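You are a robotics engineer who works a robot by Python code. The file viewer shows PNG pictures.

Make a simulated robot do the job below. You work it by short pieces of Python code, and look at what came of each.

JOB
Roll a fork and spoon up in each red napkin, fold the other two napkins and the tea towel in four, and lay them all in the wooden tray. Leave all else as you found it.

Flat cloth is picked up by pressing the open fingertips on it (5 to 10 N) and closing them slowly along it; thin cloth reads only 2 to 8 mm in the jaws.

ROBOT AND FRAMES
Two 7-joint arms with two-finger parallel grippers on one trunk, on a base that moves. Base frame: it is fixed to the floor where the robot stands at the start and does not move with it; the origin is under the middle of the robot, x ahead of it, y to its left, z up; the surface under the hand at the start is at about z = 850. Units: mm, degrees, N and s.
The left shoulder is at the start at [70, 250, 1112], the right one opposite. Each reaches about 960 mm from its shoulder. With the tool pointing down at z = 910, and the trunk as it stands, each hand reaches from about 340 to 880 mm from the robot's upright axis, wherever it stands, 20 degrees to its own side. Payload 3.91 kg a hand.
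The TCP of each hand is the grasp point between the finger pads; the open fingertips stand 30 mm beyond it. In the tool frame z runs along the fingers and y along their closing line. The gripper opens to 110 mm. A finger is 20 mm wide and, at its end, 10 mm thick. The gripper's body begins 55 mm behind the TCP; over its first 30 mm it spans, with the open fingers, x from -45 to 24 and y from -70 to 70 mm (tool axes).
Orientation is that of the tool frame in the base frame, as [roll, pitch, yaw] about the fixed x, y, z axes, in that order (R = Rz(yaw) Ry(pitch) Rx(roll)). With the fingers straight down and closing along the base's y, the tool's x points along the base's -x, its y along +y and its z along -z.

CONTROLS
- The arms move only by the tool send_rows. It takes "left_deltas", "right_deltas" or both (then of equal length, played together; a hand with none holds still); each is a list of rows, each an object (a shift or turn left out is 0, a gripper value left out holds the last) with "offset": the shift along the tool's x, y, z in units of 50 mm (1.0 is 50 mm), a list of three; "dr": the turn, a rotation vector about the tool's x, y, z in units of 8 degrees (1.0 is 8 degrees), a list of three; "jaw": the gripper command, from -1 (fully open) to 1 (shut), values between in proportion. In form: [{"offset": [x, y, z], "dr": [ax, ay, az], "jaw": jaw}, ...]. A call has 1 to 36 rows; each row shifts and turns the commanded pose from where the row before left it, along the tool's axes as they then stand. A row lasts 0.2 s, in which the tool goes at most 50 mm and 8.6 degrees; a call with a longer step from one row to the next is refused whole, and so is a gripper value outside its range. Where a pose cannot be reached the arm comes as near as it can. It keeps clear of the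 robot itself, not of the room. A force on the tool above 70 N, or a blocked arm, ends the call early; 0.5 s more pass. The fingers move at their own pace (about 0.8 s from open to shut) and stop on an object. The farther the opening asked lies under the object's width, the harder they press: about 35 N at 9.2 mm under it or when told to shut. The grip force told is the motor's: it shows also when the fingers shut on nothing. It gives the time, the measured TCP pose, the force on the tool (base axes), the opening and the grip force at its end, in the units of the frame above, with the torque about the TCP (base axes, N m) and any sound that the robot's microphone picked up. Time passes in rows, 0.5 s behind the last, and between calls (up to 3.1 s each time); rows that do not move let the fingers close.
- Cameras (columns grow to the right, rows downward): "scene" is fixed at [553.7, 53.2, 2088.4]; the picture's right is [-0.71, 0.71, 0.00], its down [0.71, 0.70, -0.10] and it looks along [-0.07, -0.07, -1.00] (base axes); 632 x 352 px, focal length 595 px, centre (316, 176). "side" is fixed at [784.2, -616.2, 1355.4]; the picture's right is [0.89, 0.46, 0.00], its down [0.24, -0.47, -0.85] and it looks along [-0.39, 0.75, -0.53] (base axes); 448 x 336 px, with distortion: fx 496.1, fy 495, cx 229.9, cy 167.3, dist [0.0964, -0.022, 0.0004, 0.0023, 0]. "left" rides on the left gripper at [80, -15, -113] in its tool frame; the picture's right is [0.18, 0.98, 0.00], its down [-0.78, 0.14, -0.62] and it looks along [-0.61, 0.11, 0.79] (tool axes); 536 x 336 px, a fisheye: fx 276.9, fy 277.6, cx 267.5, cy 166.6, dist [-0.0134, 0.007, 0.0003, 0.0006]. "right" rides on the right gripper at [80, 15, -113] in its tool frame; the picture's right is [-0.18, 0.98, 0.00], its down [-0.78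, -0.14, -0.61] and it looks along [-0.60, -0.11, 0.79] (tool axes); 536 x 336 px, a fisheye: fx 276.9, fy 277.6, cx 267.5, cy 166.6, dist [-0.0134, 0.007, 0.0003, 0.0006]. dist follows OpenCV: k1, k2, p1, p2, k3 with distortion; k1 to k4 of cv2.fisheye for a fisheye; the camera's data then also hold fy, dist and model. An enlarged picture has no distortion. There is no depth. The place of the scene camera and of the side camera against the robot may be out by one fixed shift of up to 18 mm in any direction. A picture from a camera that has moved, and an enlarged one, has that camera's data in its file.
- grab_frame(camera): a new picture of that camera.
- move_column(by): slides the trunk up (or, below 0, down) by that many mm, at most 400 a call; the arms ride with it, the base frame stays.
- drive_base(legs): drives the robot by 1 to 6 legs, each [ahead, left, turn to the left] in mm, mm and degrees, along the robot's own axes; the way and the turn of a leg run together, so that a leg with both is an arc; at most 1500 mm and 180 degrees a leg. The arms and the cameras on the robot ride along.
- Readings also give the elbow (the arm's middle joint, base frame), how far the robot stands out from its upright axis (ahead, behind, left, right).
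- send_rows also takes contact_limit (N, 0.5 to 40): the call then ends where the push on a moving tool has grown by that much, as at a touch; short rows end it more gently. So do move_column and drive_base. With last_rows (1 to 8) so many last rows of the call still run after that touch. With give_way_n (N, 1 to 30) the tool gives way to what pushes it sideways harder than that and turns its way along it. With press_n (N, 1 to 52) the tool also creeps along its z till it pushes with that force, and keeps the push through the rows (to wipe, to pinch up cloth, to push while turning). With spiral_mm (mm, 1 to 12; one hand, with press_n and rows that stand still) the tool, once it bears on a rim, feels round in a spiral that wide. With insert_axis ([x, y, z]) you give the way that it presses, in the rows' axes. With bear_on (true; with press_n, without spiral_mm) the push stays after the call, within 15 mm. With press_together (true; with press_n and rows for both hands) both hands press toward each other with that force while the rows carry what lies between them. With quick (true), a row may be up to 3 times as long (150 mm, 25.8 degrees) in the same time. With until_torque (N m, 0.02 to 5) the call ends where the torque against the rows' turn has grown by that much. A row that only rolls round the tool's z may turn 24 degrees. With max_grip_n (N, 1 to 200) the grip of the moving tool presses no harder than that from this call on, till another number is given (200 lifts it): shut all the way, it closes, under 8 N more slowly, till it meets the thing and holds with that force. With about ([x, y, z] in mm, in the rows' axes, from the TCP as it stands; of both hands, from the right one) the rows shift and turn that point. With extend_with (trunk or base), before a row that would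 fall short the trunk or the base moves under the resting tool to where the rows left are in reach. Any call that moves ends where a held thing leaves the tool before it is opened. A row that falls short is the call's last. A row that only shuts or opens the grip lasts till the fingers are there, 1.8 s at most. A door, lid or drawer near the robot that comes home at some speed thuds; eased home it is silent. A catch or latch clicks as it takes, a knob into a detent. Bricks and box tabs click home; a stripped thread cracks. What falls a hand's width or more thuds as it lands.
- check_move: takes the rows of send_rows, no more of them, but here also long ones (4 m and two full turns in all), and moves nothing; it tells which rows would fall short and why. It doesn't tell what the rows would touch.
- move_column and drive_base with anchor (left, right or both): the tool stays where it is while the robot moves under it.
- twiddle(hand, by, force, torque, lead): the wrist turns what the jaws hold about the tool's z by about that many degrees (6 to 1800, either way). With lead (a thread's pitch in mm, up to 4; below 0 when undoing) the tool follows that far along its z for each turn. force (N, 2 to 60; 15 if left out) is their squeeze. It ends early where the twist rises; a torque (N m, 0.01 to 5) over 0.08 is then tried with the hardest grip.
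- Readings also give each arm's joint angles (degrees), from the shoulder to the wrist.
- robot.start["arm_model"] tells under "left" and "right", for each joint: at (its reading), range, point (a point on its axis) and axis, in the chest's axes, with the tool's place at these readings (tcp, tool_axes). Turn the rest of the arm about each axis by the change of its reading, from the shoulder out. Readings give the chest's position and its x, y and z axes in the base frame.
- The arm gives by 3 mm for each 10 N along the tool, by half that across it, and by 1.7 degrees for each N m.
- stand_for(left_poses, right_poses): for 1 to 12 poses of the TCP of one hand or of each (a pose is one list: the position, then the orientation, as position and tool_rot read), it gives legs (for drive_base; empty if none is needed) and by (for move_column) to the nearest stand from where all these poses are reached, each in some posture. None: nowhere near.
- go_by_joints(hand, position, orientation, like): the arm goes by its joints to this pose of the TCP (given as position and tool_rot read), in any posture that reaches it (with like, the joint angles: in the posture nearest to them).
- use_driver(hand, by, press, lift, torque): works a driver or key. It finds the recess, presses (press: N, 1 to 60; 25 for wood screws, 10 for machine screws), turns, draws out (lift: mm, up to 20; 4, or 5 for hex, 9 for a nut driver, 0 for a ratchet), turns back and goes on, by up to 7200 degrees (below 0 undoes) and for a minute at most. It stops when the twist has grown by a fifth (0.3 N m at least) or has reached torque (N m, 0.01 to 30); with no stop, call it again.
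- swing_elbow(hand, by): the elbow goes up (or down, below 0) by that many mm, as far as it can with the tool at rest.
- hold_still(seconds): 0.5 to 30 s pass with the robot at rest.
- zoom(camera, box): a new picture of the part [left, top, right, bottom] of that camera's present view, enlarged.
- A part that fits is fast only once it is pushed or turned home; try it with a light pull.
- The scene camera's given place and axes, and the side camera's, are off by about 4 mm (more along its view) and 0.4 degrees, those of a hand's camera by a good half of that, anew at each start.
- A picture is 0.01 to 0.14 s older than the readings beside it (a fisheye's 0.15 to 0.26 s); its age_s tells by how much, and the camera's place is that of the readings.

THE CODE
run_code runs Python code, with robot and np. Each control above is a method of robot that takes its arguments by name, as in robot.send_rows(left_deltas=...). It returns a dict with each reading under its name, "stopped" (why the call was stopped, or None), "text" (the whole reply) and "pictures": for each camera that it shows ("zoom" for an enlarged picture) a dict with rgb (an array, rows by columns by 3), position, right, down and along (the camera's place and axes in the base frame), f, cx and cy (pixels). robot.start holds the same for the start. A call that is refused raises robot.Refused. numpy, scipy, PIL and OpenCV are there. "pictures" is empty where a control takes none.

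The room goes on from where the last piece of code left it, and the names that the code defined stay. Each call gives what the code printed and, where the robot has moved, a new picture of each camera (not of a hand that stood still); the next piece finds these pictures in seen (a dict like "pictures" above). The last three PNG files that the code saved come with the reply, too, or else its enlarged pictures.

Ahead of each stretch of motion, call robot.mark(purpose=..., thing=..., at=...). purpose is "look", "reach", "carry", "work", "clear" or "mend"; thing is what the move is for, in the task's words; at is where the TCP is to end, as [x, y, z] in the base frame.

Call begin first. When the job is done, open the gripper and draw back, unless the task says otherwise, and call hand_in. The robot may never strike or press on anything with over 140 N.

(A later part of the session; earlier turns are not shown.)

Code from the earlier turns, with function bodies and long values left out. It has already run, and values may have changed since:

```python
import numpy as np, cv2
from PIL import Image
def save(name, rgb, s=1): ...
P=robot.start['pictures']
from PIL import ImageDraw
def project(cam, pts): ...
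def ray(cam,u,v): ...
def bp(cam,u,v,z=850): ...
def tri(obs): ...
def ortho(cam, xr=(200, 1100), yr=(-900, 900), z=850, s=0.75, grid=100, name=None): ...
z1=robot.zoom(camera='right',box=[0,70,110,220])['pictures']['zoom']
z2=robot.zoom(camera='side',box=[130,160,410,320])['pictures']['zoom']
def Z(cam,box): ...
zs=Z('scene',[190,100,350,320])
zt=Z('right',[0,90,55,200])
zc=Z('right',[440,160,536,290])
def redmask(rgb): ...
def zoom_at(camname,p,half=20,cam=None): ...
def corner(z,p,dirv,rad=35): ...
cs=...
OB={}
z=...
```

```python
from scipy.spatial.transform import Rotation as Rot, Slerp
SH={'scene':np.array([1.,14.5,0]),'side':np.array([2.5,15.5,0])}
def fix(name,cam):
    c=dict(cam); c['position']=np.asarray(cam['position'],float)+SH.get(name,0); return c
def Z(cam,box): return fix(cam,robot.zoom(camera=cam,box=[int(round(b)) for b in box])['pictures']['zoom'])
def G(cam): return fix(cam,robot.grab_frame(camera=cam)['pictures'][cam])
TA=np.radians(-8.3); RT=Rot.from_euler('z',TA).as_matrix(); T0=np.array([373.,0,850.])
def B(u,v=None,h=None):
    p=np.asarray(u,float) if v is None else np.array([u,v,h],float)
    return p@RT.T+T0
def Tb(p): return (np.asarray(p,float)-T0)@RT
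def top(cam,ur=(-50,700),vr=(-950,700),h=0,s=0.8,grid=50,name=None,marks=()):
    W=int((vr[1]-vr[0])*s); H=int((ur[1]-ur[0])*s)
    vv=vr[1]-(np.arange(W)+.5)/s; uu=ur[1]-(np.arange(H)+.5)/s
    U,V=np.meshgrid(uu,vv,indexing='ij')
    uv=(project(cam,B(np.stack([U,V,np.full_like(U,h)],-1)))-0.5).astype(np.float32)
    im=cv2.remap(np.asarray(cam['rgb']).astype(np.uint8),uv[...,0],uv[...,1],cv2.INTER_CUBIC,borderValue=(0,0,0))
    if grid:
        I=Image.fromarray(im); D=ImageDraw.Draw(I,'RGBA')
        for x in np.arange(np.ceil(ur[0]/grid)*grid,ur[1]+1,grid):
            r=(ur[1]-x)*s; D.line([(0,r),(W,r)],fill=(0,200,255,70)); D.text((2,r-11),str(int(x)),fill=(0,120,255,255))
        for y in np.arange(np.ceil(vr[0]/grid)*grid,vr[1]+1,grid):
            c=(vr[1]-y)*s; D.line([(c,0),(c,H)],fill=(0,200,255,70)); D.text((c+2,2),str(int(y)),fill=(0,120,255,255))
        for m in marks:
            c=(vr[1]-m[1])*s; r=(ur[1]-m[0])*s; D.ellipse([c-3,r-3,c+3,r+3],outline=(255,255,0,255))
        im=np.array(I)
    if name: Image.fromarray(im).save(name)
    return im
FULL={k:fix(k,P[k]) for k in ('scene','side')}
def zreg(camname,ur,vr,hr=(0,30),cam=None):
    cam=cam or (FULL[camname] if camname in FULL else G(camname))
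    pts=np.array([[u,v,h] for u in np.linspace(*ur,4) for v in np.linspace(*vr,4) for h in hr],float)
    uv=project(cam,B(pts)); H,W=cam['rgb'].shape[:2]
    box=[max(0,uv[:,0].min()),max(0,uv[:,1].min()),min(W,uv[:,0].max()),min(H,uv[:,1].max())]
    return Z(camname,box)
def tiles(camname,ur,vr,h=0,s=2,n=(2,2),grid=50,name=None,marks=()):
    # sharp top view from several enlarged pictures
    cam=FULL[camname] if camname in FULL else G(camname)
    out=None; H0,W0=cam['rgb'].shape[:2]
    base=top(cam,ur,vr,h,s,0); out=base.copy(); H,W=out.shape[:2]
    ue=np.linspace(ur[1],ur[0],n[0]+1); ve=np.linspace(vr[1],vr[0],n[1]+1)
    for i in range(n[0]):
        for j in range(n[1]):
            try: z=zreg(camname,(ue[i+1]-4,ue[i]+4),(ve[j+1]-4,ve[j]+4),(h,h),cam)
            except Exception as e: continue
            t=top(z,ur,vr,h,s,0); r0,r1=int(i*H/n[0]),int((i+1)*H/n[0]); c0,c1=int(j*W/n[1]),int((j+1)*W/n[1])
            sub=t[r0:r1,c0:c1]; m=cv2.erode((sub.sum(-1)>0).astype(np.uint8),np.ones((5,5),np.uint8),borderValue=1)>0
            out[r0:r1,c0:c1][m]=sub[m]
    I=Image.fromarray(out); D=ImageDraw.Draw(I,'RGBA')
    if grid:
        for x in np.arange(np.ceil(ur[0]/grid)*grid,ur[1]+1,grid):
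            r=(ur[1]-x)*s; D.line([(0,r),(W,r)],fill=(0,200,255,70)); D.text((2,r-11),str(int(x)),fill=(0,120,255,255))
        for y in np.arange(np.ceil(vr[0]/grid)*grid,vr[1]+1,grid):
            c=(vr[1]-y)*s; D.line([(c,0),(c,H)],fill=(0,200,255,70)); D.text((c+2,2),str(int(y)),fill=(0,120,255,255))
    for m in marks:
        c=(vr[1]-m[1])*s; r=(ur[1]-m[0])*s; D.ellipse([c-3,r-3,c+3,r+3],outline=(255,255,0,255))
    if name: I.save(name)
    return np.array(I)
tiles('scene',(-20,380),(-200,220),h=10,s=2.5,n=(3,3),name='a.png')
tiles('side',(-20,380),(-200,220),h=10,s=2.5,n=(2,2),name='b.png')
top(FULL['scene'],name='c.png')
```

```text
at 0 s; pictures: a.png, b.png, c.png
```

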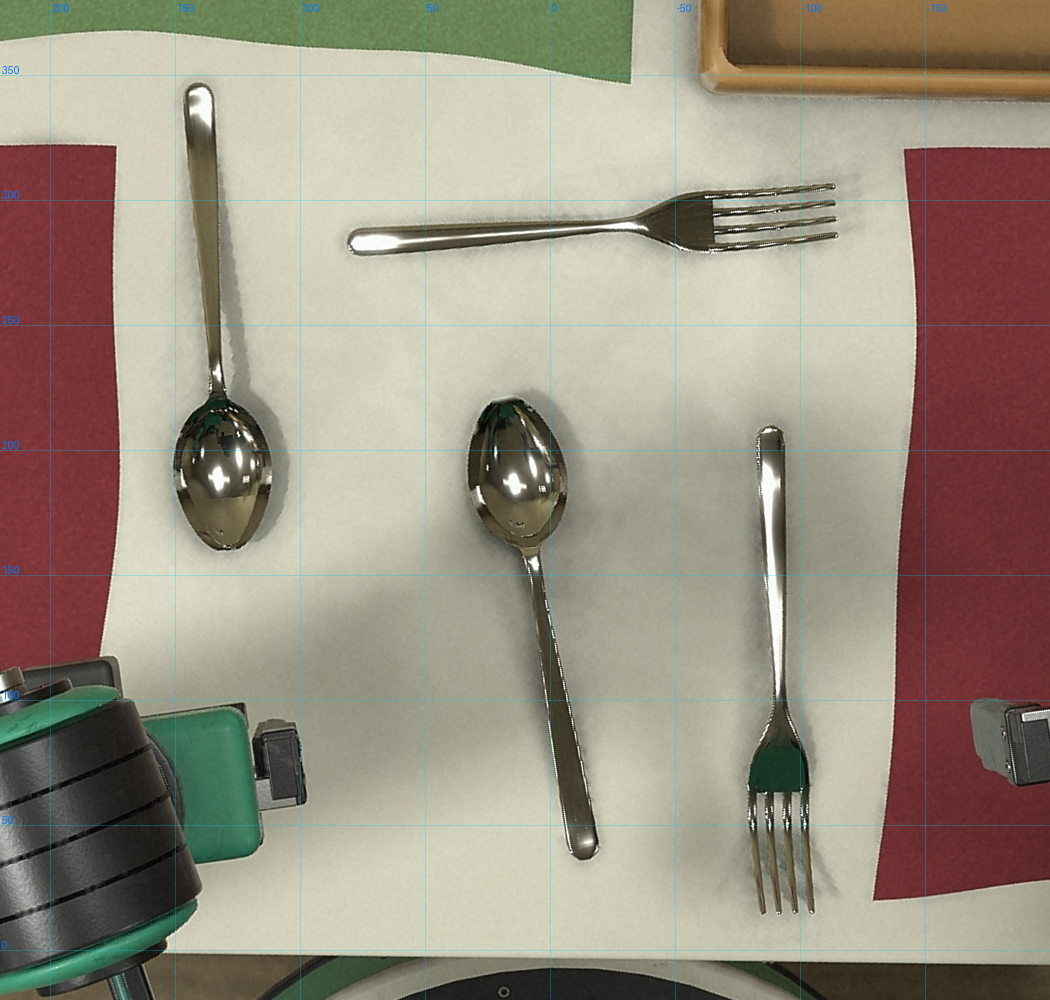

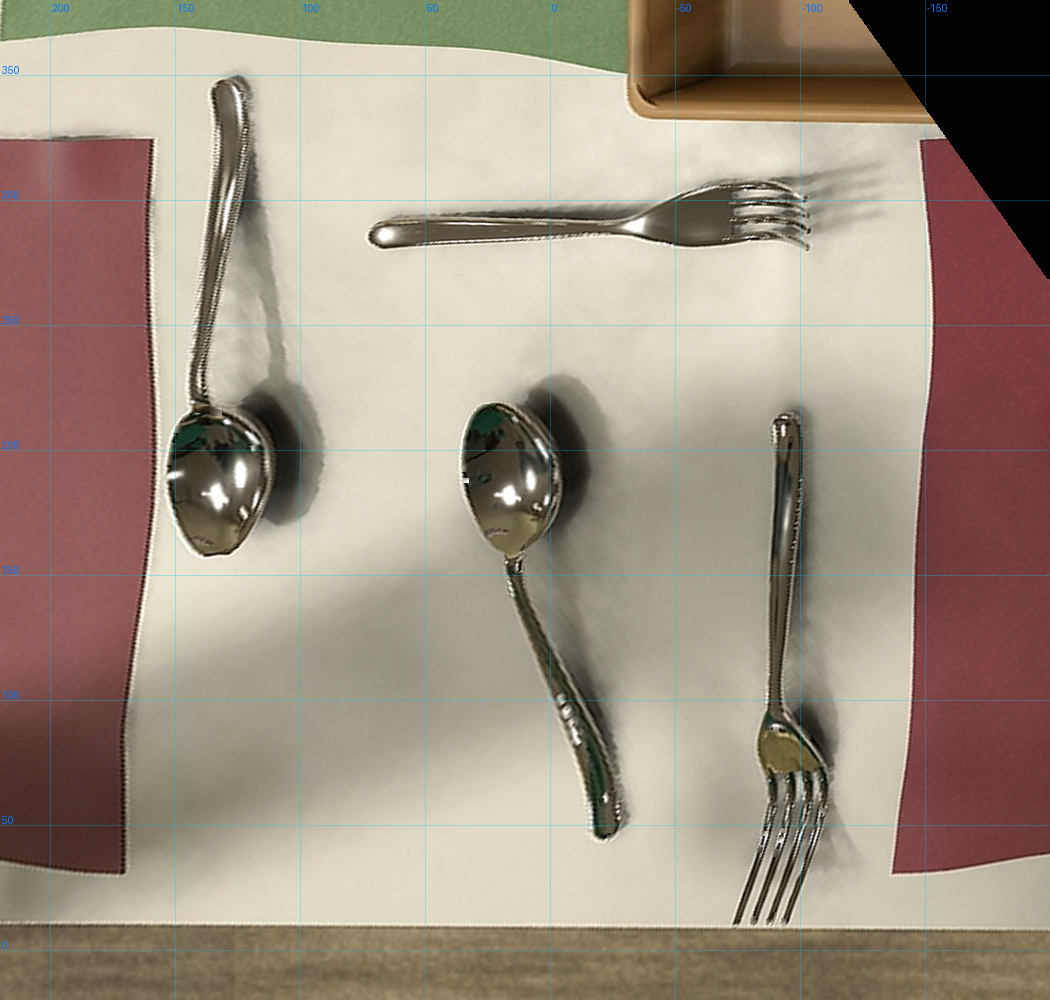

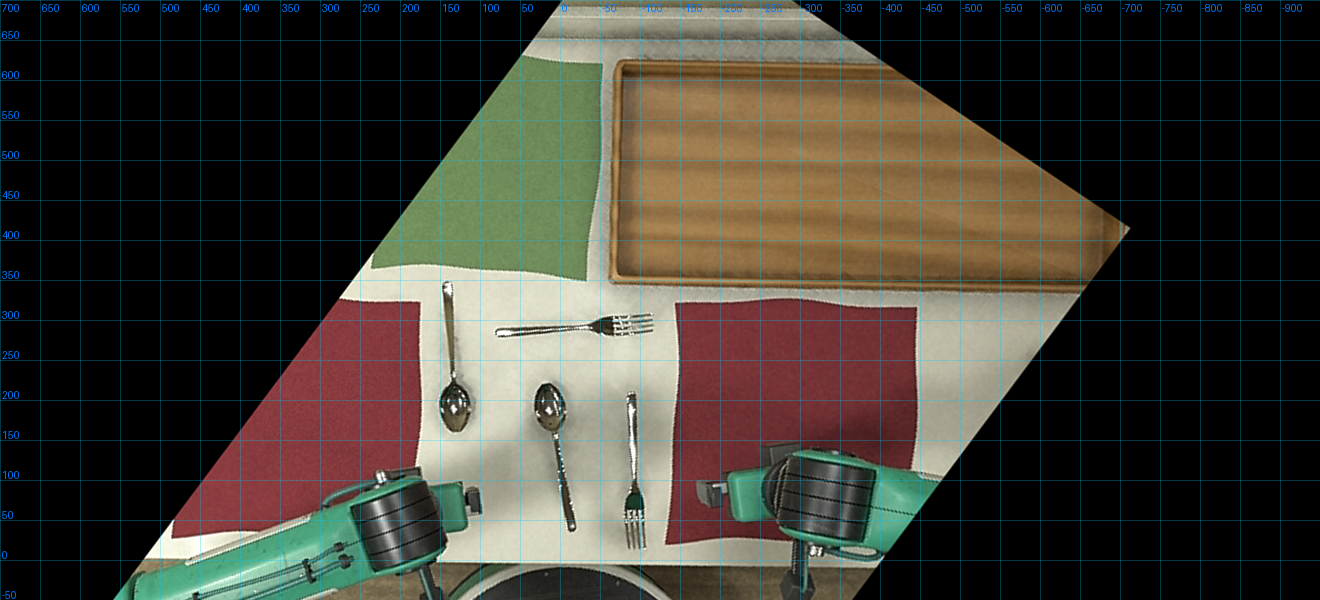

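```python
from scipy.ndimage import gaussian_filter1d, uniform_filter1d
R0=np.diag([-1.,1,-1])
def ori(yaw=0,pitch=0,roll=0):
    return RT@Rot.from_euler('y',pitch,degrees=True).as_matrix()@Rot.from_euler('x',roll,degrees=True).as_matrix()@Rot.from_euler('z',yaw,degrees=True).as_matrix()@R0
ST=dict(robot.start); OPEN={'left':110.,'right':110.}; LASTYAW={'left':0.,'right':0.}
def meas(h):
    R=Rot.from_euler('xyz',ST[h+'_tool_rot'],degrees=True).as_matrix(); p=np.array(ST[h+'_position'],float); return p,R
def cur(h):
    p,R=meas(h); t=Tb(p+30*R[:,2]); pi,ro,ya=Rot.from_matrix(RT.T@R@R0).as_euler('YXZ',degrees=True)
    ya+=360*round((LASTYAW[h]-ya)/360)
    return np.array([*t,ya,pi,ro,OPEN[h]])
def pose(w):
    R=ori(*w[3:6]); return B(w[:3])-30*R[:,2],R
def upd(r,show=True):
    for k,v in r.items():
        if k not in('pictures',): ST[k]=v
    for h in('left','right'): LASTYAW[h]=cur(h)[3]
    if show:
        print('t',r.get('t'),'stopped:',r.get('stopped'))
        for h in('left','right'):
            print(' ',h,'tip',cur(h)[:6].round(1),'w',ST[h+'_gripper_width'],'grip',ST[h+'_finger_force'],'F',ST[h+'_ft_force'],'j',np.round(ST[h+'_joint angles']).astype(int))
        extra=[l for l in r.get('text','').split('\n') if l and not l.startswith(('t:','left_','right_','trunk travel','robot x','stands out','chest ','at '))]
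        if extra: print('  ',extra)
    return r
KEY={'u':0,'v':1,'h':2,'yaw':3,'pitch':4,'roll':5,'w':6}
def fill(h,wps):
    out=[cur(h)]
    for w in wps:
        n=out[-1].copy()
        if isinstance(w,dict):
            for k,x in w.items():
                if k in KEY: n[KEY[k]]=x
                elif k[0]=='d' and k[1:] in KEY: n[KEY[k[1:]]]+=x
        elif w is not None: n=np.array(w,float)
        out.append(n)
    return np.array(out)
def plan(L=None,R=None,speed=200,wspeed=39,smooth=0.45,mint=None):
    W={h:fill(h,x) for h,x in(('left',L),('right',R)) if x is not None}
    n=len(next(iter(W.values())))-1; sp=np.broadcast_to(speed,(n,)); T=np.zeros(n)
    for w in W.values():
        for i in range(n):
            (p0,Ra),(p1,Rb)=pose(w[i]),pose(w[i+1])
            ang=max(np.degrees(Rot.from_matrix(Ra.T@Rb).magnitude()),np.linalg.norm(w[i+1,3:6]-w[i,3:6]))
            T[i]=max(T[i],np.linalg.norm(p1-p0)/sp[i],ang/wspeed,0.02)
    if mint is not None: T=np.maximum(T,mint)
    t=np.r_[0,np.cumsum(T)]; dt=0.005; k=max(1,int(smooth/dt))
    for stretch in np.arange(1,2,0.03):
        tt=np.arange(-smooth/2,t[-1]+smooth/2+dt,dt); N=int(np.ceil((tt[-1]-tt[0])*stretch/0.2-1e-6)); rows={}; ok=True
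        for h,w in W.items():
            d=np.stack([np.interp(tt,t,w[:,j]) for j in range(7)],1); d=uniform_filter1d(d,k,axis=0,mode='nearest')
            s=np.stack([np.interp(np.linspace(tt[0],tt[-1],N+1),tt,d[:,j]) for j in range(7)],1); s[0]=w[0]; s[-1]=w[-1]
            rs=[]; p,Rm=meas(h)
            for x in s[1:]:
                q,Rq=pose(x); off=Rm.T@(q-p); dr=np.degrees(Rot.from_matrix(Rm.T@Rq).as_rotvec())
                if np.linalg.norm(off)>49.5 or np.linalg.norm(dr)>8.5: ok=False
                row={'offset':(off/50).round(5).tolist(),'dr':(dr/8).round(5).tolist()}
                if np.ptp(w[:,6])>1e-6: row['jaw']=float(np.clip(1-x[6]/55,-1,1))
                rs.append(row); p,Rm=q,Rq
            rows[h]=rs
        if ok: break
    return rows,W
def go(L=None,R=None,speed=200,wspeed=39,smooth=0.45,mint=None,show=True,**kw):
    rows,W=plan(L,R,speed,wspeed,smooth,mint); N=len(next(iter(rows.values()))); nc=int(np.ceil(N/36)); per=int(np.ceil(N/nc))
    for i in range(0,N,per):
        r=robot.send_rows(**{h+'_deltas':x[i:i+per] for h,x in rows.items()},**kw)
        if r['stopped']: break
    for h,w in W.items(): OPEN[h]=w[-1,6]; LASTYAW[h]=w[-1,3]
    if show: print('rows',N)
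    return upd(r,show)
def chk(L=None,R=None):
    rows={}
    for h,x in(('left',L),('right',R)):
        if x is None: continue
        w=fill(h,x); p,Rm=meas(h); rs=[]
        for y in w[1:]:
            q,Rq=pose(y); rs.append({'offset':(Rm.T@(q-p)/50).tolist(),'dr':(np.degrees(Rot.from_matrix(Rm.T@Rq).as_rotvec())/8).tolist()}); p,Rm=q,Rq
        rows[h+'_deltas']=rs
    r=robot.check_move(**rows); print(r['text']); return r
def mark(purpose,thing,w):
    w=list(w)+[0]*(6-len(w)); robot.mark(purpose=purpose,thing=thing,at=[float(round(x,1)) for x in pose(np.array(w,float))[0]])
def jaw(L=None,R=None,n=1,show=True,**kw):
    a={}
    for h,x in(('left',L),('right',R)):
        if x is None: continue
        a[h+'_deltas']=[{'jaw':float(1-(OPEN[h]+(x-OPEN[h])*(i+1)/n)/55)} for i in range(n)]; OPEN[h]=x
    return upd(robot.send_rows(**a,**kw),show)
print(cur('left'),cur('right'))
r=chk(R=[dict(u=132,v=2.5,h=60,yaw=9),dict(h=3),dict(h=60),dict(u=115,v=-300,yaw=-90),dict(h=3),dict(h=60),dict(u=288,v=-5),dict(h=3),dict(h=60),dict(u=35,v=-415,h=5),dict(u=310,v=-425),dict(u=-30,h=40)])
r=chk(L=[dict(u=250,v=135,h=60,yaw=3),dict(h=3),dict(h=60),dict(u=115,v=340,yaw=-90),dict(h=3),dict(h=60),dict(u=125,v=-90,yaw=0),dict(h=3),dict(h=60)])
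```

```text
[8.01070606e+01 1.66411702e+02 1.31000914e+02 8.29982132e+00
 4.24681030e-01 1.40163236e-01 1.10000000e+02] [ 1.10696925e+02 -2.04615761e+02  1.60500046e+02  8.20001232e+00
 -1.42629076e-02 -9.89776221e-02  1.10000000e+02]
right hand would fall short: row 12 (row 12: joint 4 at its end (1 is at the shoulder); short by 11.0 mm and 0.0 degrees; the last pose is in reach with the trunk moved by -100.0 mm; with extend_with the robot looks for a place from which the rows are in reach)
every row is in reach
at 0 s; pictures: scene, side
```

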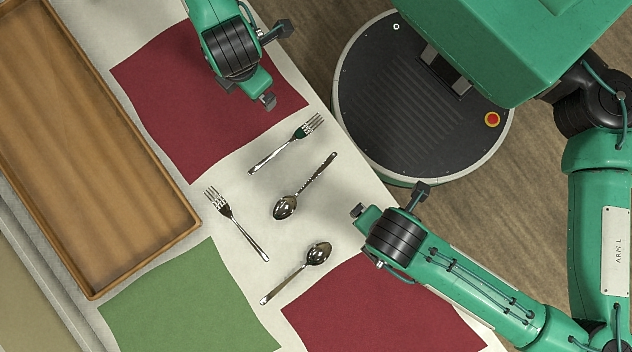

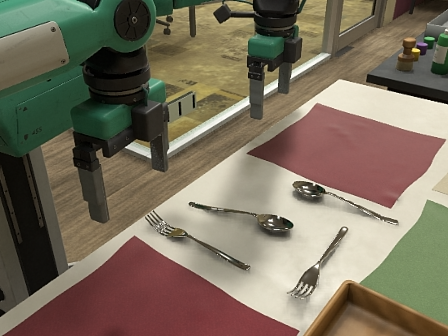

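```python
mark('reach','spoons',(135,3,5,9))
r=go(L=[dict(u=247,v=134.5,h=55,yaw=3.3,pitch=0,roll=0,w=40),dict(h=5)],R=[dict(u=135,v=3,h=55,yaw=9.2,pitch=0,roll=0,w=40),dict(h=5)],speed=[200,100])
print(r['text'])
```

```text
rows 11
t 3.4 stopped: None
  left tip [2.467e+02 1.347e+02 6.100e+00 3.100e+00 1.000e-01 2.000e-01] w 40.0 grip 0.0 F [-0.5, -0.1, 0.1] j [ 86  27 -89  88  86 -89  56]
  right tip [1.333e+02 2.600e+00 5.900e+00 9.300e+00 0.000e+00 1.000e-01] w 40.6 grip 0.1 F [0.0, 0.1, 0.1] j [ 92  22 -98 107 -90  83 -96]
   ["left joints allow a turn about the tool's z of: [220.0, -110.0]", "right joints allow a turn about the tool's z of: [270.0, -70.0]"]
t: 3.4
left_position: [636.6, 97.6, 886.1]
left_tool_rot: [179.8, -0.1, 174.8]
left_ft_force: [-0.5, -0.1, 0.1]
left_moment: [0.01, -0.07, 0.0]
left_gripper_width: 40.0
left_finger_force: 0.0
left_joint angles: [86.1, 26.6, -89.1, 87.7, 86.2, -89.1, 56.0]
left_elbow: [435.9, 410.9, 1086.9]
right_position: [505.3, -16.7, 885.9]
right_tool_rot: [179.9, 0.0, -179.0]
right_ft_force: [0.0, 0.1, 0.1]
right_moment: [-0.02, 0.01, 0.0]
right_gripper_width: 40.6
right_finger_force: 0.1
right_joint angles: [92.3, 21.9, -97.6, 107.0, -90.2, 82.8, -96.1]
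right_elbow: [447.9, -380.9, 1124.1]
left joints allow a turn about the tool's z of: [220.0, -110.0]
right joints allow a turn about the tool's z of: [270.0, -70.0]
trunk travel left (down, up): [-547.0, 393.0]
robot x, y, heading: [0.4, -1.4, -0.3]
stands out: [690.0, 290.0, 480.0, 450.0]
chest position: [5.1, 0.0, 1111.3]
chest axes: [[1.0, 0.0, -0.0044], [0.0, 1.0, -0.0002], [0.0044, 0.0002, 1.0]]
at 3 s; pictures: scene, right, left, side
```

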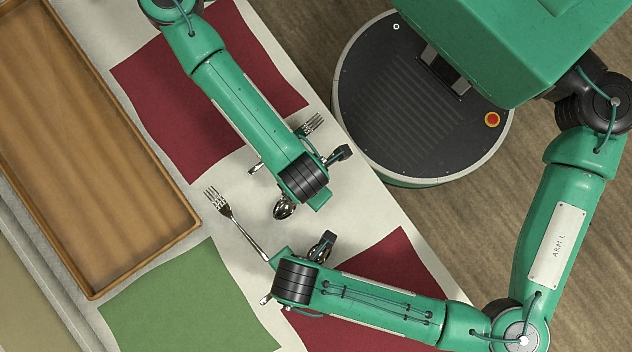

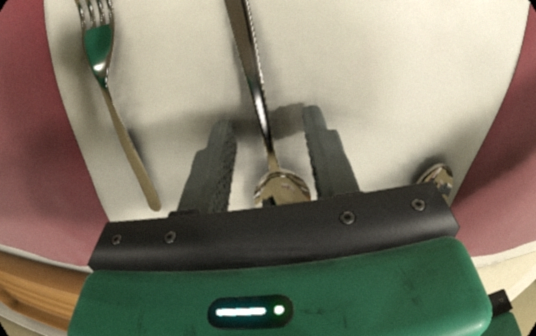

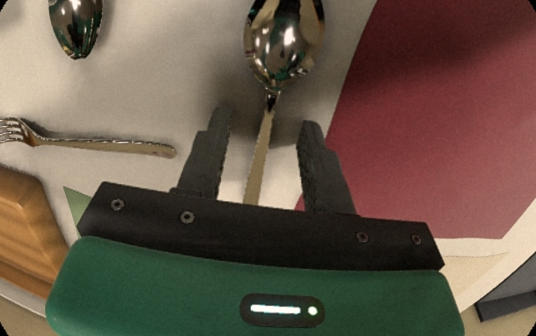

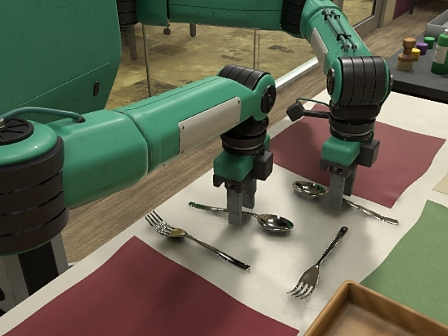

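```python
np.set_printoptions(suppress=True,precision=1,linewidth=160)
def upd(r,show=True):
    for k,v in r.items():
        if k not in('pictures',): ST[k]=v
    for h in('left','right'): LASTYAW[h]=cur(h)[3]
    if show:
        print('t',r.get('t'),'stopped:',r.get('stopped'))
        for h in('left','right'):
            print(' ',h,'tip',cur(h)[:6].round(1),'w',ST[h+'_gripper_width'],'grip',ST[h+'_finger_force'],'F',ST[h+'_ft_force'],'j',np.round(ST[h+'_joint angles']).astype(int))
        extra=[l for l in r.get('text','').split('\n') if l and not l.startswith(('t:','left_','right_','trunk travel','robot x','stands out','chest ','at ','left joints allow','right joints allow'))]
        if extra: print('  ',extra)
    return r
def overlay(z,pts,name,s=2,lines=()):
    I=Image.fromarray(np.asarray(z['rgb']).astype(np.uint8)); I=I.resize((int(I.width*s),int(I.height*s)),Image.LANCZOS); D=ImageDraw.Draw(I)
    for p in pts:
        u,v=project(z,B(p))*s; D.ellipse([u-3,v-3,u+3,v+3],outline=(255,255,0))
    for a,b in lines:
        q=project(z,B(np.linspace(a,b,12)))*s; D.line([tuple(x) for x in q],fill=(0,255,255))
    I.save(name)
def tips(h):
    p,R=meas(h); w=ST[h+'_gripper_width']/2
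    return [Tb(p+R@np.array([x,y,30])) for x in(-10,10) for y in(-w-10,-w,w,w+10)]
z=zreg('side',(100,170),(-40,40),(0,50)); overlay(z,tips('right'),'a.png')
z=zreg('side',(210,280),(95,175),(0,50)); overlay(z,tips('left'),'b.png')
z=Z('right',[190,70,350,200]); overlay(z,tips('right'),'c.png')
```

```text
at 3 s; pictures: a.png, b.png, c.png
```

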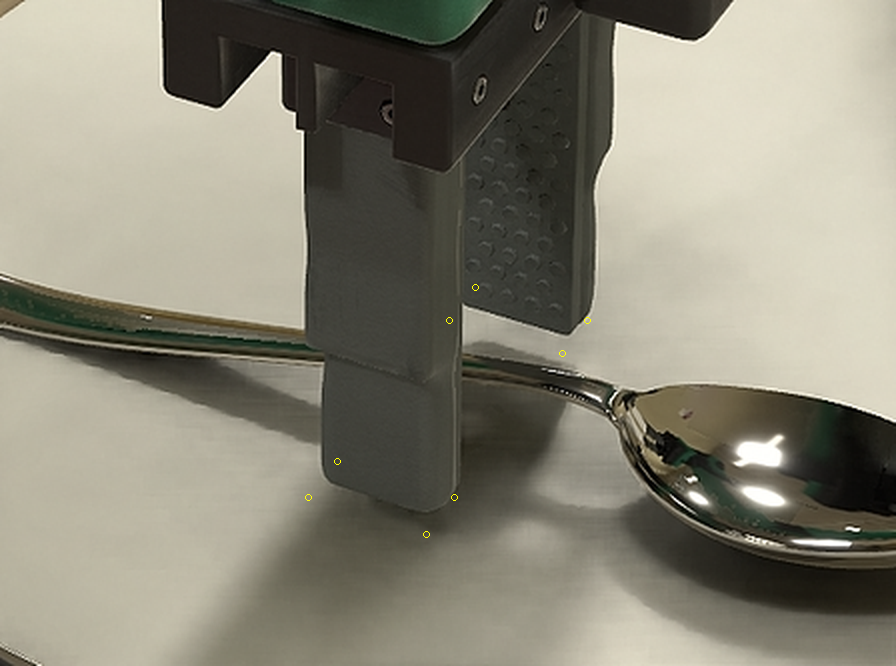

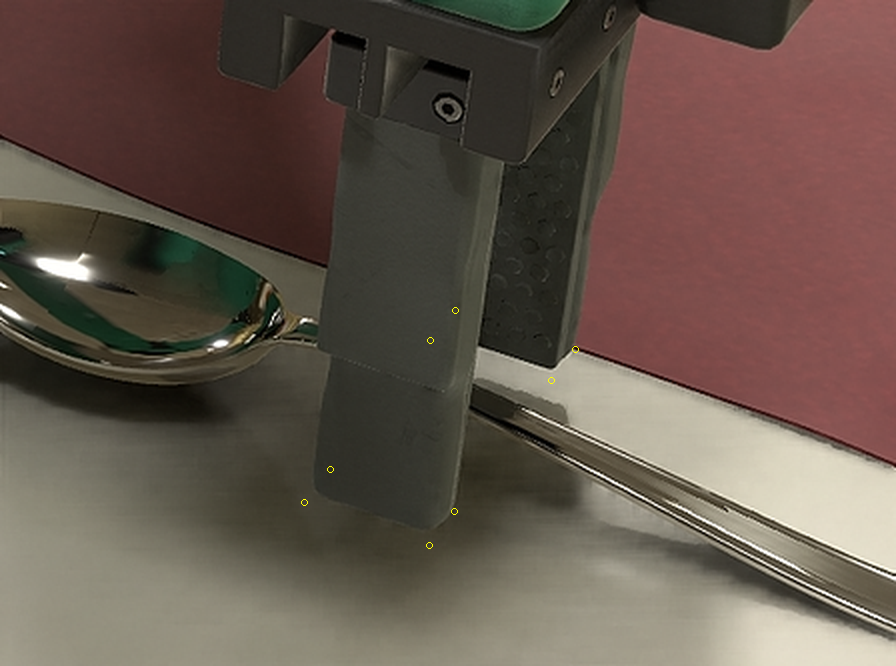

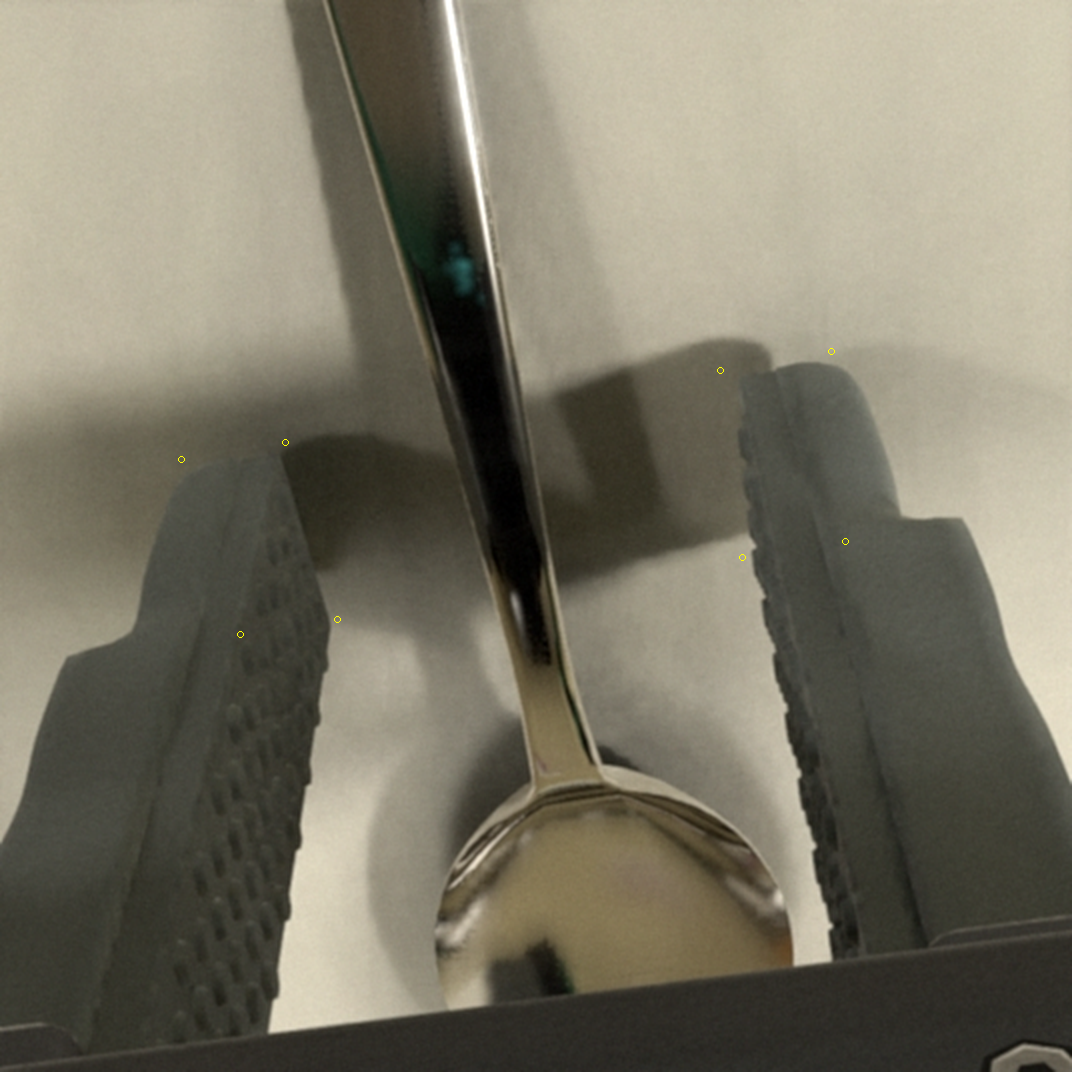

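```python
r=go(L=[dict(h=3.5,w=16),dict(w=0)],R=[dict(h=3.5,w=16),dict(w=0)],mint=[0.4,0.5],smooth=0.2,max_grip_n=20)
print(ST['left_gripper_width'],ST['right_gripper_width'])
if min(ST['left_gripper_width'],ST['right_gripper_width'])>2.5:
    mark('carry','spoons onto the red napkins',(112,-292,6,-91))
    r=go(L=[dict(h=55),dict(u=117,v=333,h=40,yaw=-91),dict(h=7)],R=[dict(h=55),dict(u=112,v=-292,h=40,yaw=-91),dict(h=7)],speed=[120,200,70])
```

```text
rows 6
t 7.3 stopped: None
  left tip [246.7 134.6   3.5   3.1   0.1   0.1] w 6.0 grip 21.7 F [-0.6, -0.1, 0.0] j [ 86  27 -89  88  86 -89  56]
  right tip [134.1   3.4   3.3   9.3  -0.1   0. ] w 6.0 grip 21.5 F [-0.2, 0.1, 0.1] j [ 92  22 -98 107 -91  83 -96]
6.0 6.0
rows 20
t 11.6 stopped: None
  left tip [115.8 332.8   7.  -90.8  -0.1   0.2] w 6.0 grip 21.4 F [-0.3, 0.3, -0.2] j [ 86  60 -90 112  87 -88 -48]
  right tip [ 111.7 -292.4    7.8  -90.8    0.1   -0.1] w 6.0 grip 21.2 F [0.0, 0.1, -0.2] j [  97   68 -103  128  -92   83  -21]
at 12 s; pictures: scene, right, left, side
```

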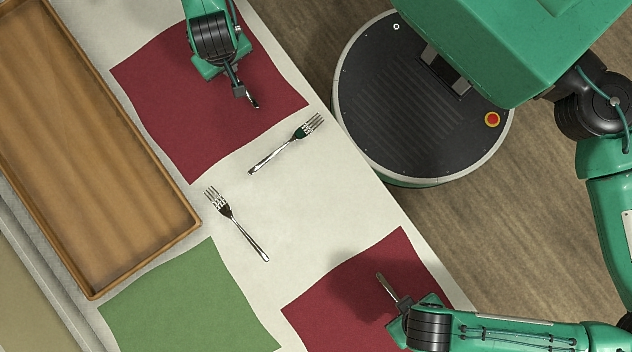

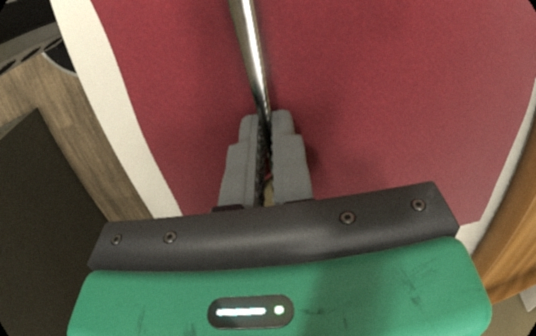

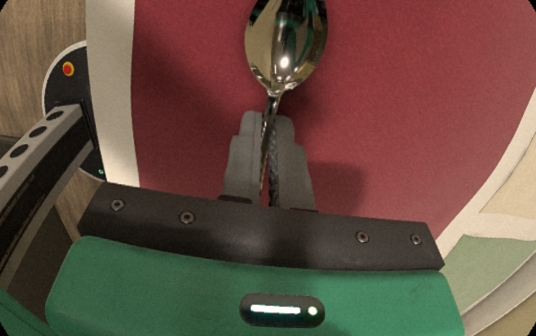

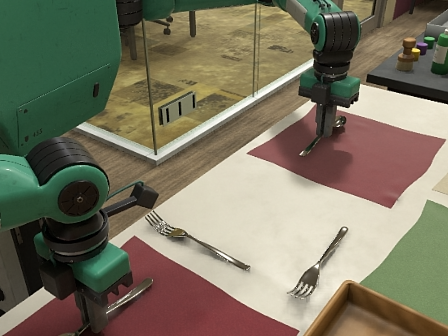

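```python
mark('carry','spoons onto the red napkins',(112,-292,5.5,-91))
r=go(L=[dict(h=5.5),dict(w=32)],R=[dict(h=5.5),dict(w=32)],mint=[0.2,0.5],smooth=0.2,show=False)
mark('reach','fork',(289,-12,3,-86.5))
r=go(L=[dict(h=55),dict(u=117,v=230,h=80,yaw=-50),None],R=[dict(h=70),dict(u=289,v=-12,h=60,yaw=-86.5),dict(h=3)],speed=[130,220,90])
```

```text
rows 16
t 16.9 stopped: None
  left tip [116.4 230.9  80.  -50.    0.2   0.1] w 32.0 grip 0.1 F [-0.4, 0.0, -0.1] j [ 93  49 -87 114  94 -94   8]
  right tip [288.4 -11.2   4.6 -86.3  -0.2  -0.1] w 32.1 grip 0.0 F [-0.2, 0.1, 0.1] j [ 92  19 -98  80 -87  83 -25]
at 17 s; pictures: scene, right, left, side
```

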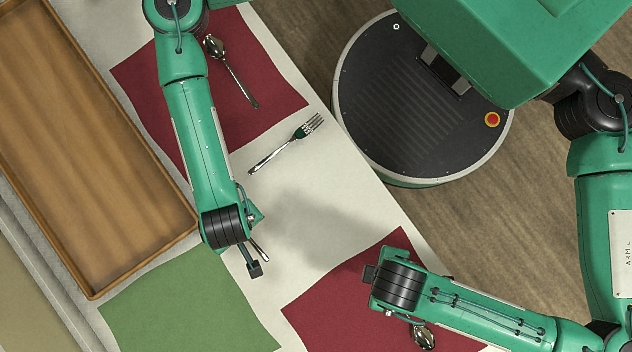

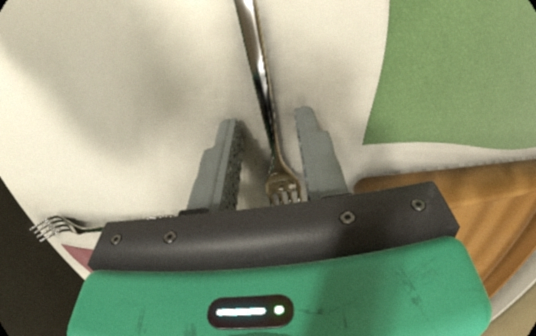

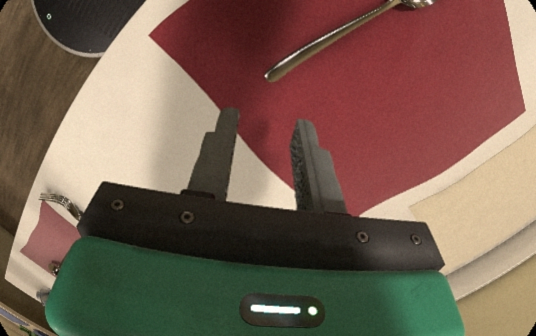

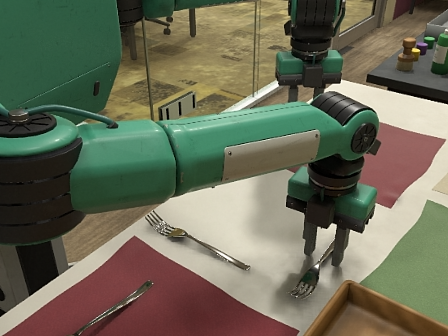

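```python
r=upd(robot.send_rows(right_deltas=[{'offset':[0,0,2/50]}]*5,contact_limit=3))
print(r['text'][:600])
tiles('scene',(-20,340),(-470,-110),h=8,s=2,n=(2,2),name='a.png')
tiles('side',(-20,360),(150,520),h=8,s=2,n=(1,1),name='b.png')
```

```text
t 18.5 stopped: stopped in row 5 (right hand): the force on the tool changed by as much as was asked; the commanded pose now lies on the row's line, as far along as the tool got
  left tip [116.8 230.9  79.8 -50.    0.2   0.1] w 32.0 grip 0.0 F [-0.2, -0.1, 0.0] j [ 93  49 -87 114  94 -94   7]
  right tip [288.8 -11.2  -2.8 -86.3  -0.1  -0.1] w 32.1 grip 0.5 F [-0.1, 0.0, 0.1] j [ 92  19 -99  80 -87  82 -25]
   ["stopped in row 5 (right hand): the force on the tool changed by as much as was asked; the commanded pose now lies on the row's line, as far along as the tool got"]
t: 18.5
left_position: [522.0, 211.6, 959.8]
left_tool_rot: [-179.9, -0.2, 121.7]
left_ft_force: [-0.2, -0.1, 0.0]
left_moment: [0.02, -0.02, -0.01]
left_gripper_width: 32.0
left_finger_force: 0.0
left_joint angles: [92.7, 48.9, -86.9, 114.5, 93.6, -94.1, 7.4]
left_elbow: [347.1, 537.9, 1126.1]
right_position: [657.1, -52.7, 877.2]
right_tool_rot: [179.9, 0.1, 85.4]
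right_ft_force: [-0.1, 0.0, 0.1]
right_moment: [-0.01, 0.0, 0.0]
right_gripper_width: 32.1
right_finger_force: 0.5
right_joint angles: [91.6, 19.1, -98.7, 80.0, -87.4, 82.1, -24.8]
right_elbow: [453.9, -362.1, 1118.9]
right joints
at 18 s; pictures: scene, right, side, a.png, b.png
```

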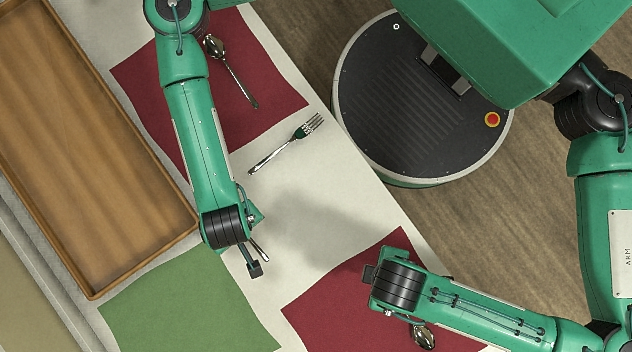

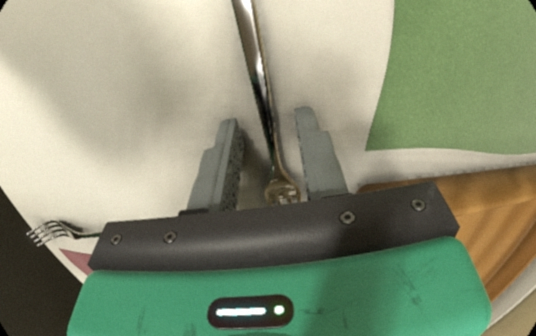

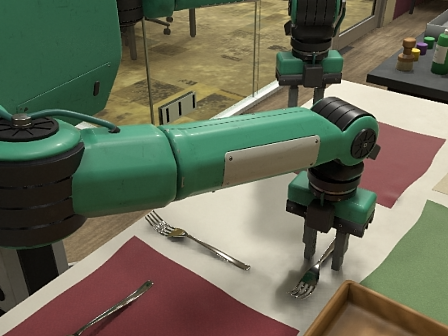

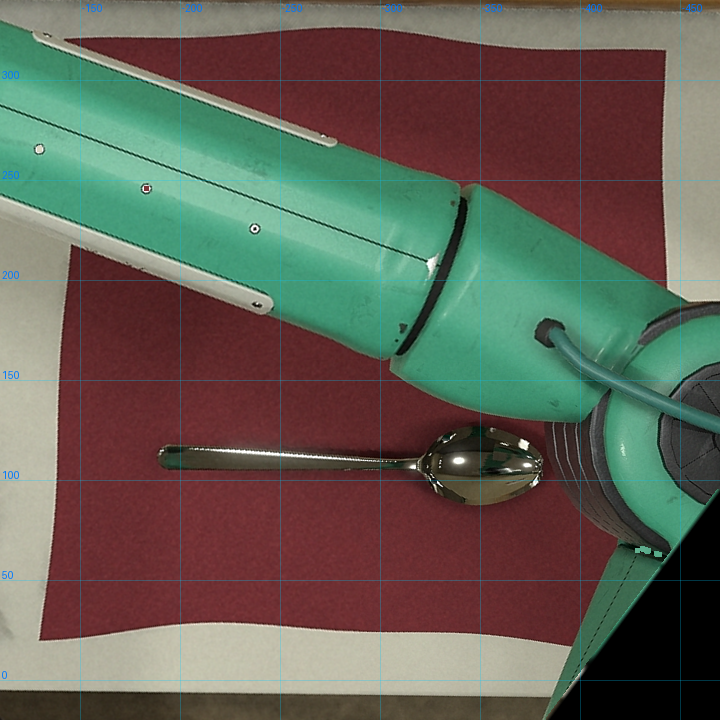

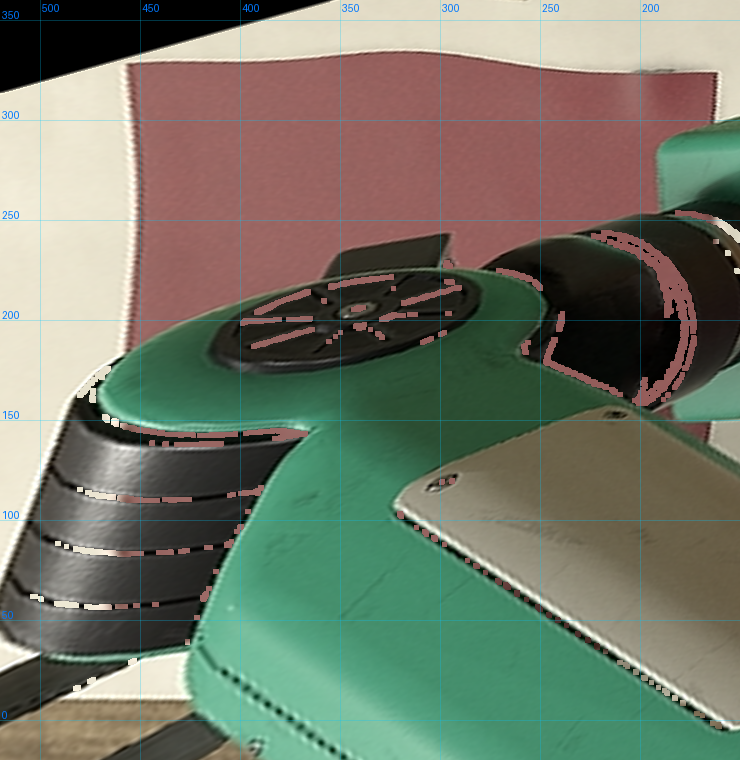

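```python
def tiles(camname,ur,vr,h=0,s=2,n=(2,2),grid=50,name=None,marks=()):
    cam=G(camname)
    base=top(cam,ur,vr,h,s,0); out=base.copy(); H,W=out.shape[:2]
    ue=np.linspace(ur[1],ur[0],n[0]+1); ve=np.linspace(vr[1],vr[0],n[1]+1)
    for i in range(n[0]):
        for j in range(n[1]):
            try: z=zreg(camname,(ue[i+1]-4,ue[i]+4),(ve[j+1]-4,ve[j]+4),(h,h),cam)
            except Exception as e: continue
            t=top(z,ur,vr,h,s,0); zz=dict(z); zz['rgb']=np.full_like(z['rgb'],255); m=top(zz,ur,vr,h,s,0)[...,0]>=254
            r0,r1=int(i*H/n[0]),int((i+1)*H/n[0]); c0,c1=int(j*W/n[1]),int((j+1)*W/n[1])
            m=cv2.erode(m.astype(np.uint8),np.ones((5,5),np.uint8),borderValue=1)[r0:r1,c0:c1]>0
            out[r0:r1,c0:c1][m]=t[r0:r1,c0:c1][m]
    I=Image.fromarray(out); D=ImageDraw.Draw(I,'RGBA')
    if grid:
        for x in np.arange(np.ceil(ur[0]/grid)*grid,ur[1]+1,grid):
            r=(ur[1]-x)*s; D.line([(0,r),(W,r)],fill=(0,200,255,70)); D.text((2,r-11),str(int(x)),fill=(0,120,255,255))
        for y in np.arange(np.ceil(vr[0]/grid)*grid,vr[1]+1,grid):
            c=(vr[1]-y)*s; D.line([(c,0),(c,H)],fill=(0,200,255,70)); D.text((c+2,2),str(int(y)),fill=(0,120,255,255))
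    for m in marks:
        c=(vr[1]-m[1])*s; r=(ur[1]-m[0])*s; D.ellipse([c-3,r-3,c+3,r+3],outline=(255,255,0,255))
    if name: I.save(name)
    return np.array(I)
r=go(R=[dict(h=-1.5,w=16),dict(w=0)],mint=[0.3,0.5],smooth=0.2,max_grip_n=20)
if ST['right_gripper_width']>2.5:
    mark('carry','fork onto the red napkin',(111.5,-284,14,-91))
    r=go(R=[dict(h=60),dict(u=111.5,v=-284,h=50,yaw=-91),dict(h=15)],speed=[130,220,70])
    z=zreg('side',(70,150),(-400,-180),(0,40)); save('a.png',z['rgb'],2)
    z=Z('right',[170,0,370,210]); save('b.png',z['rgb'],1.5)
```

```text
rows 6
t 21.2 stopped: None
  left tip [116.8 231.   79.9 -50.    0.2   0.1] w 32.0 grip 0.0 F [-0.2, -0.1, 0.0] j [ 93  49 -87 114  94 -94   7]
  right tip [287.9 -10.8  -1.4 -86.3  -0.   -0.1] w 6.8 grip 28.2 F [-0.1, 0.2, 0.0] j [ 92  19 -99  80 -87  82 -25]
rows 15
t 24.7 stopped: None
  left tip [116.9 229.9  80.1 -50.    0.2   0.2] w 32.0 grip 0.0 F [-0.4, 0.2, -0.1] j [ 93  49 -87 114  94 -94   7]
  right tip [ 112.3 -285.4   14.   -91.3    0.    -0.1] w 6.8 grip 27.7 F [-0.3, 0.2, -0.4] j [  96   67 -101  128  -92   84  -19]
at 25 s; pictures: scene, right, side, a.png, b.png
```

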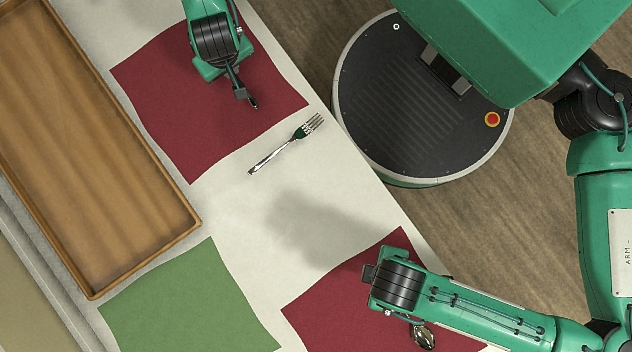

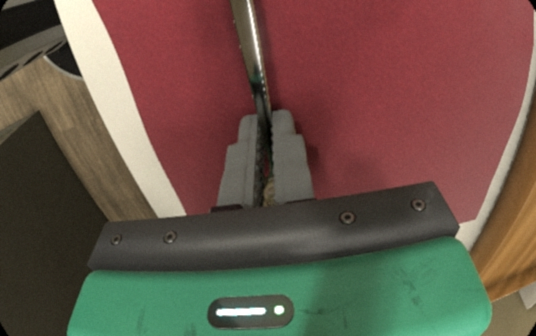

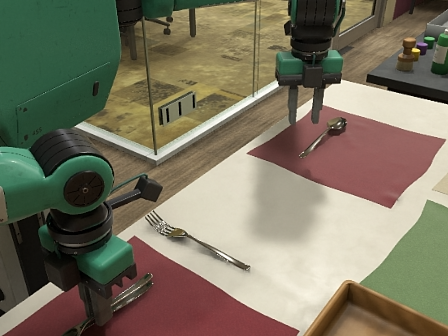

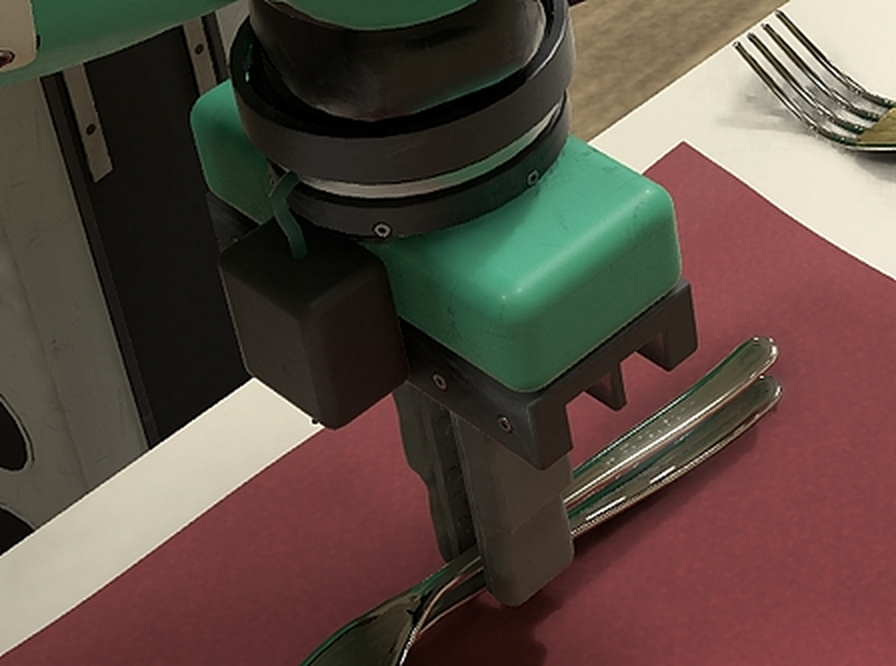

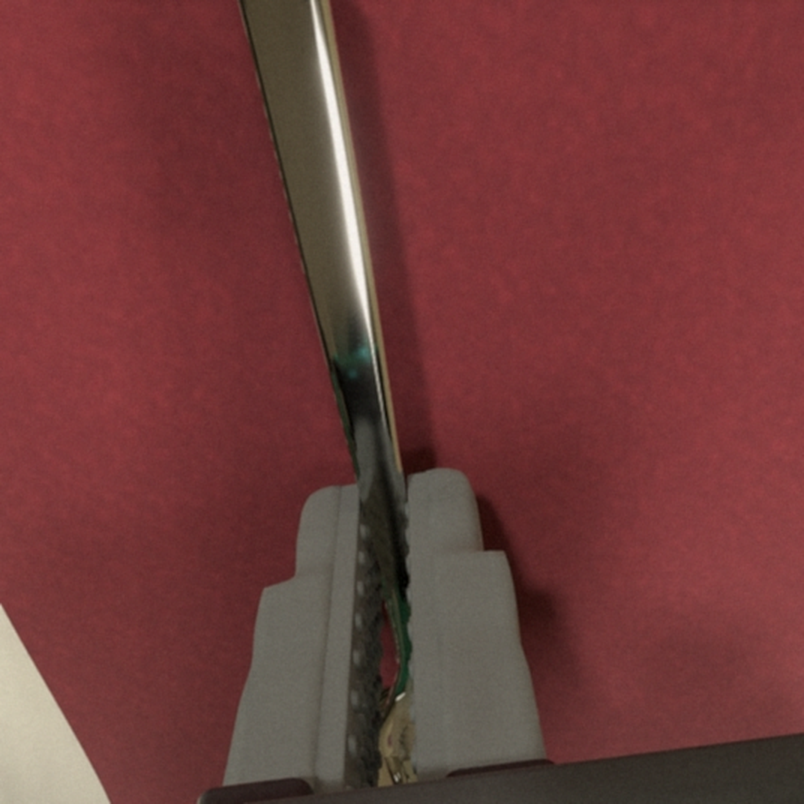

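```python
r=go(R=[dict(h=12.5,w=8),dict(w=32)],mint=[0.3,0.6],smooth=0.2,show=False)
mark('reach','fork',(117,-91,-1,1.8))
r=go(R=[dict(h=60),dict(u=100,v=-345,h=75),None],L=[dict(u=117,v=180,yaw=-40),dict(u=117,v=-90,h=55,yaw=1.8),dict(h=0)],speed=[140,220,90])
tiles('scene',(-20,340),(-470,-110),h=8,s=2,n=(2,2),name='a.png')
z=zreg('side',(70,150),(-400,-180),(0,40)); save('b.png',z['rgb'],2)
z=Z('left',[190,70,350,200]); overlay(z,tips('left'),'c.png',1.3)
```

```text
rows 14
t 29.9 stopped: None
  left tip [117.  -89.6   0.2   1.6   0.2   0.2] w 32.0 grip 0.0 F [-0.2, 0.3, 0.1] j [ 88   5 -93  98  87 -87  86]
  right tip [ 100.7 -344.5   74.9  -91.3    0.2    0. ] w 31.7 grip 0.1 F [-0.2, 0.0, 0.1] j [103  77 -98 129 -85  92 -28]
at 30 s; pictures: scene, right, left, side, a.png, b.png, c.png
```

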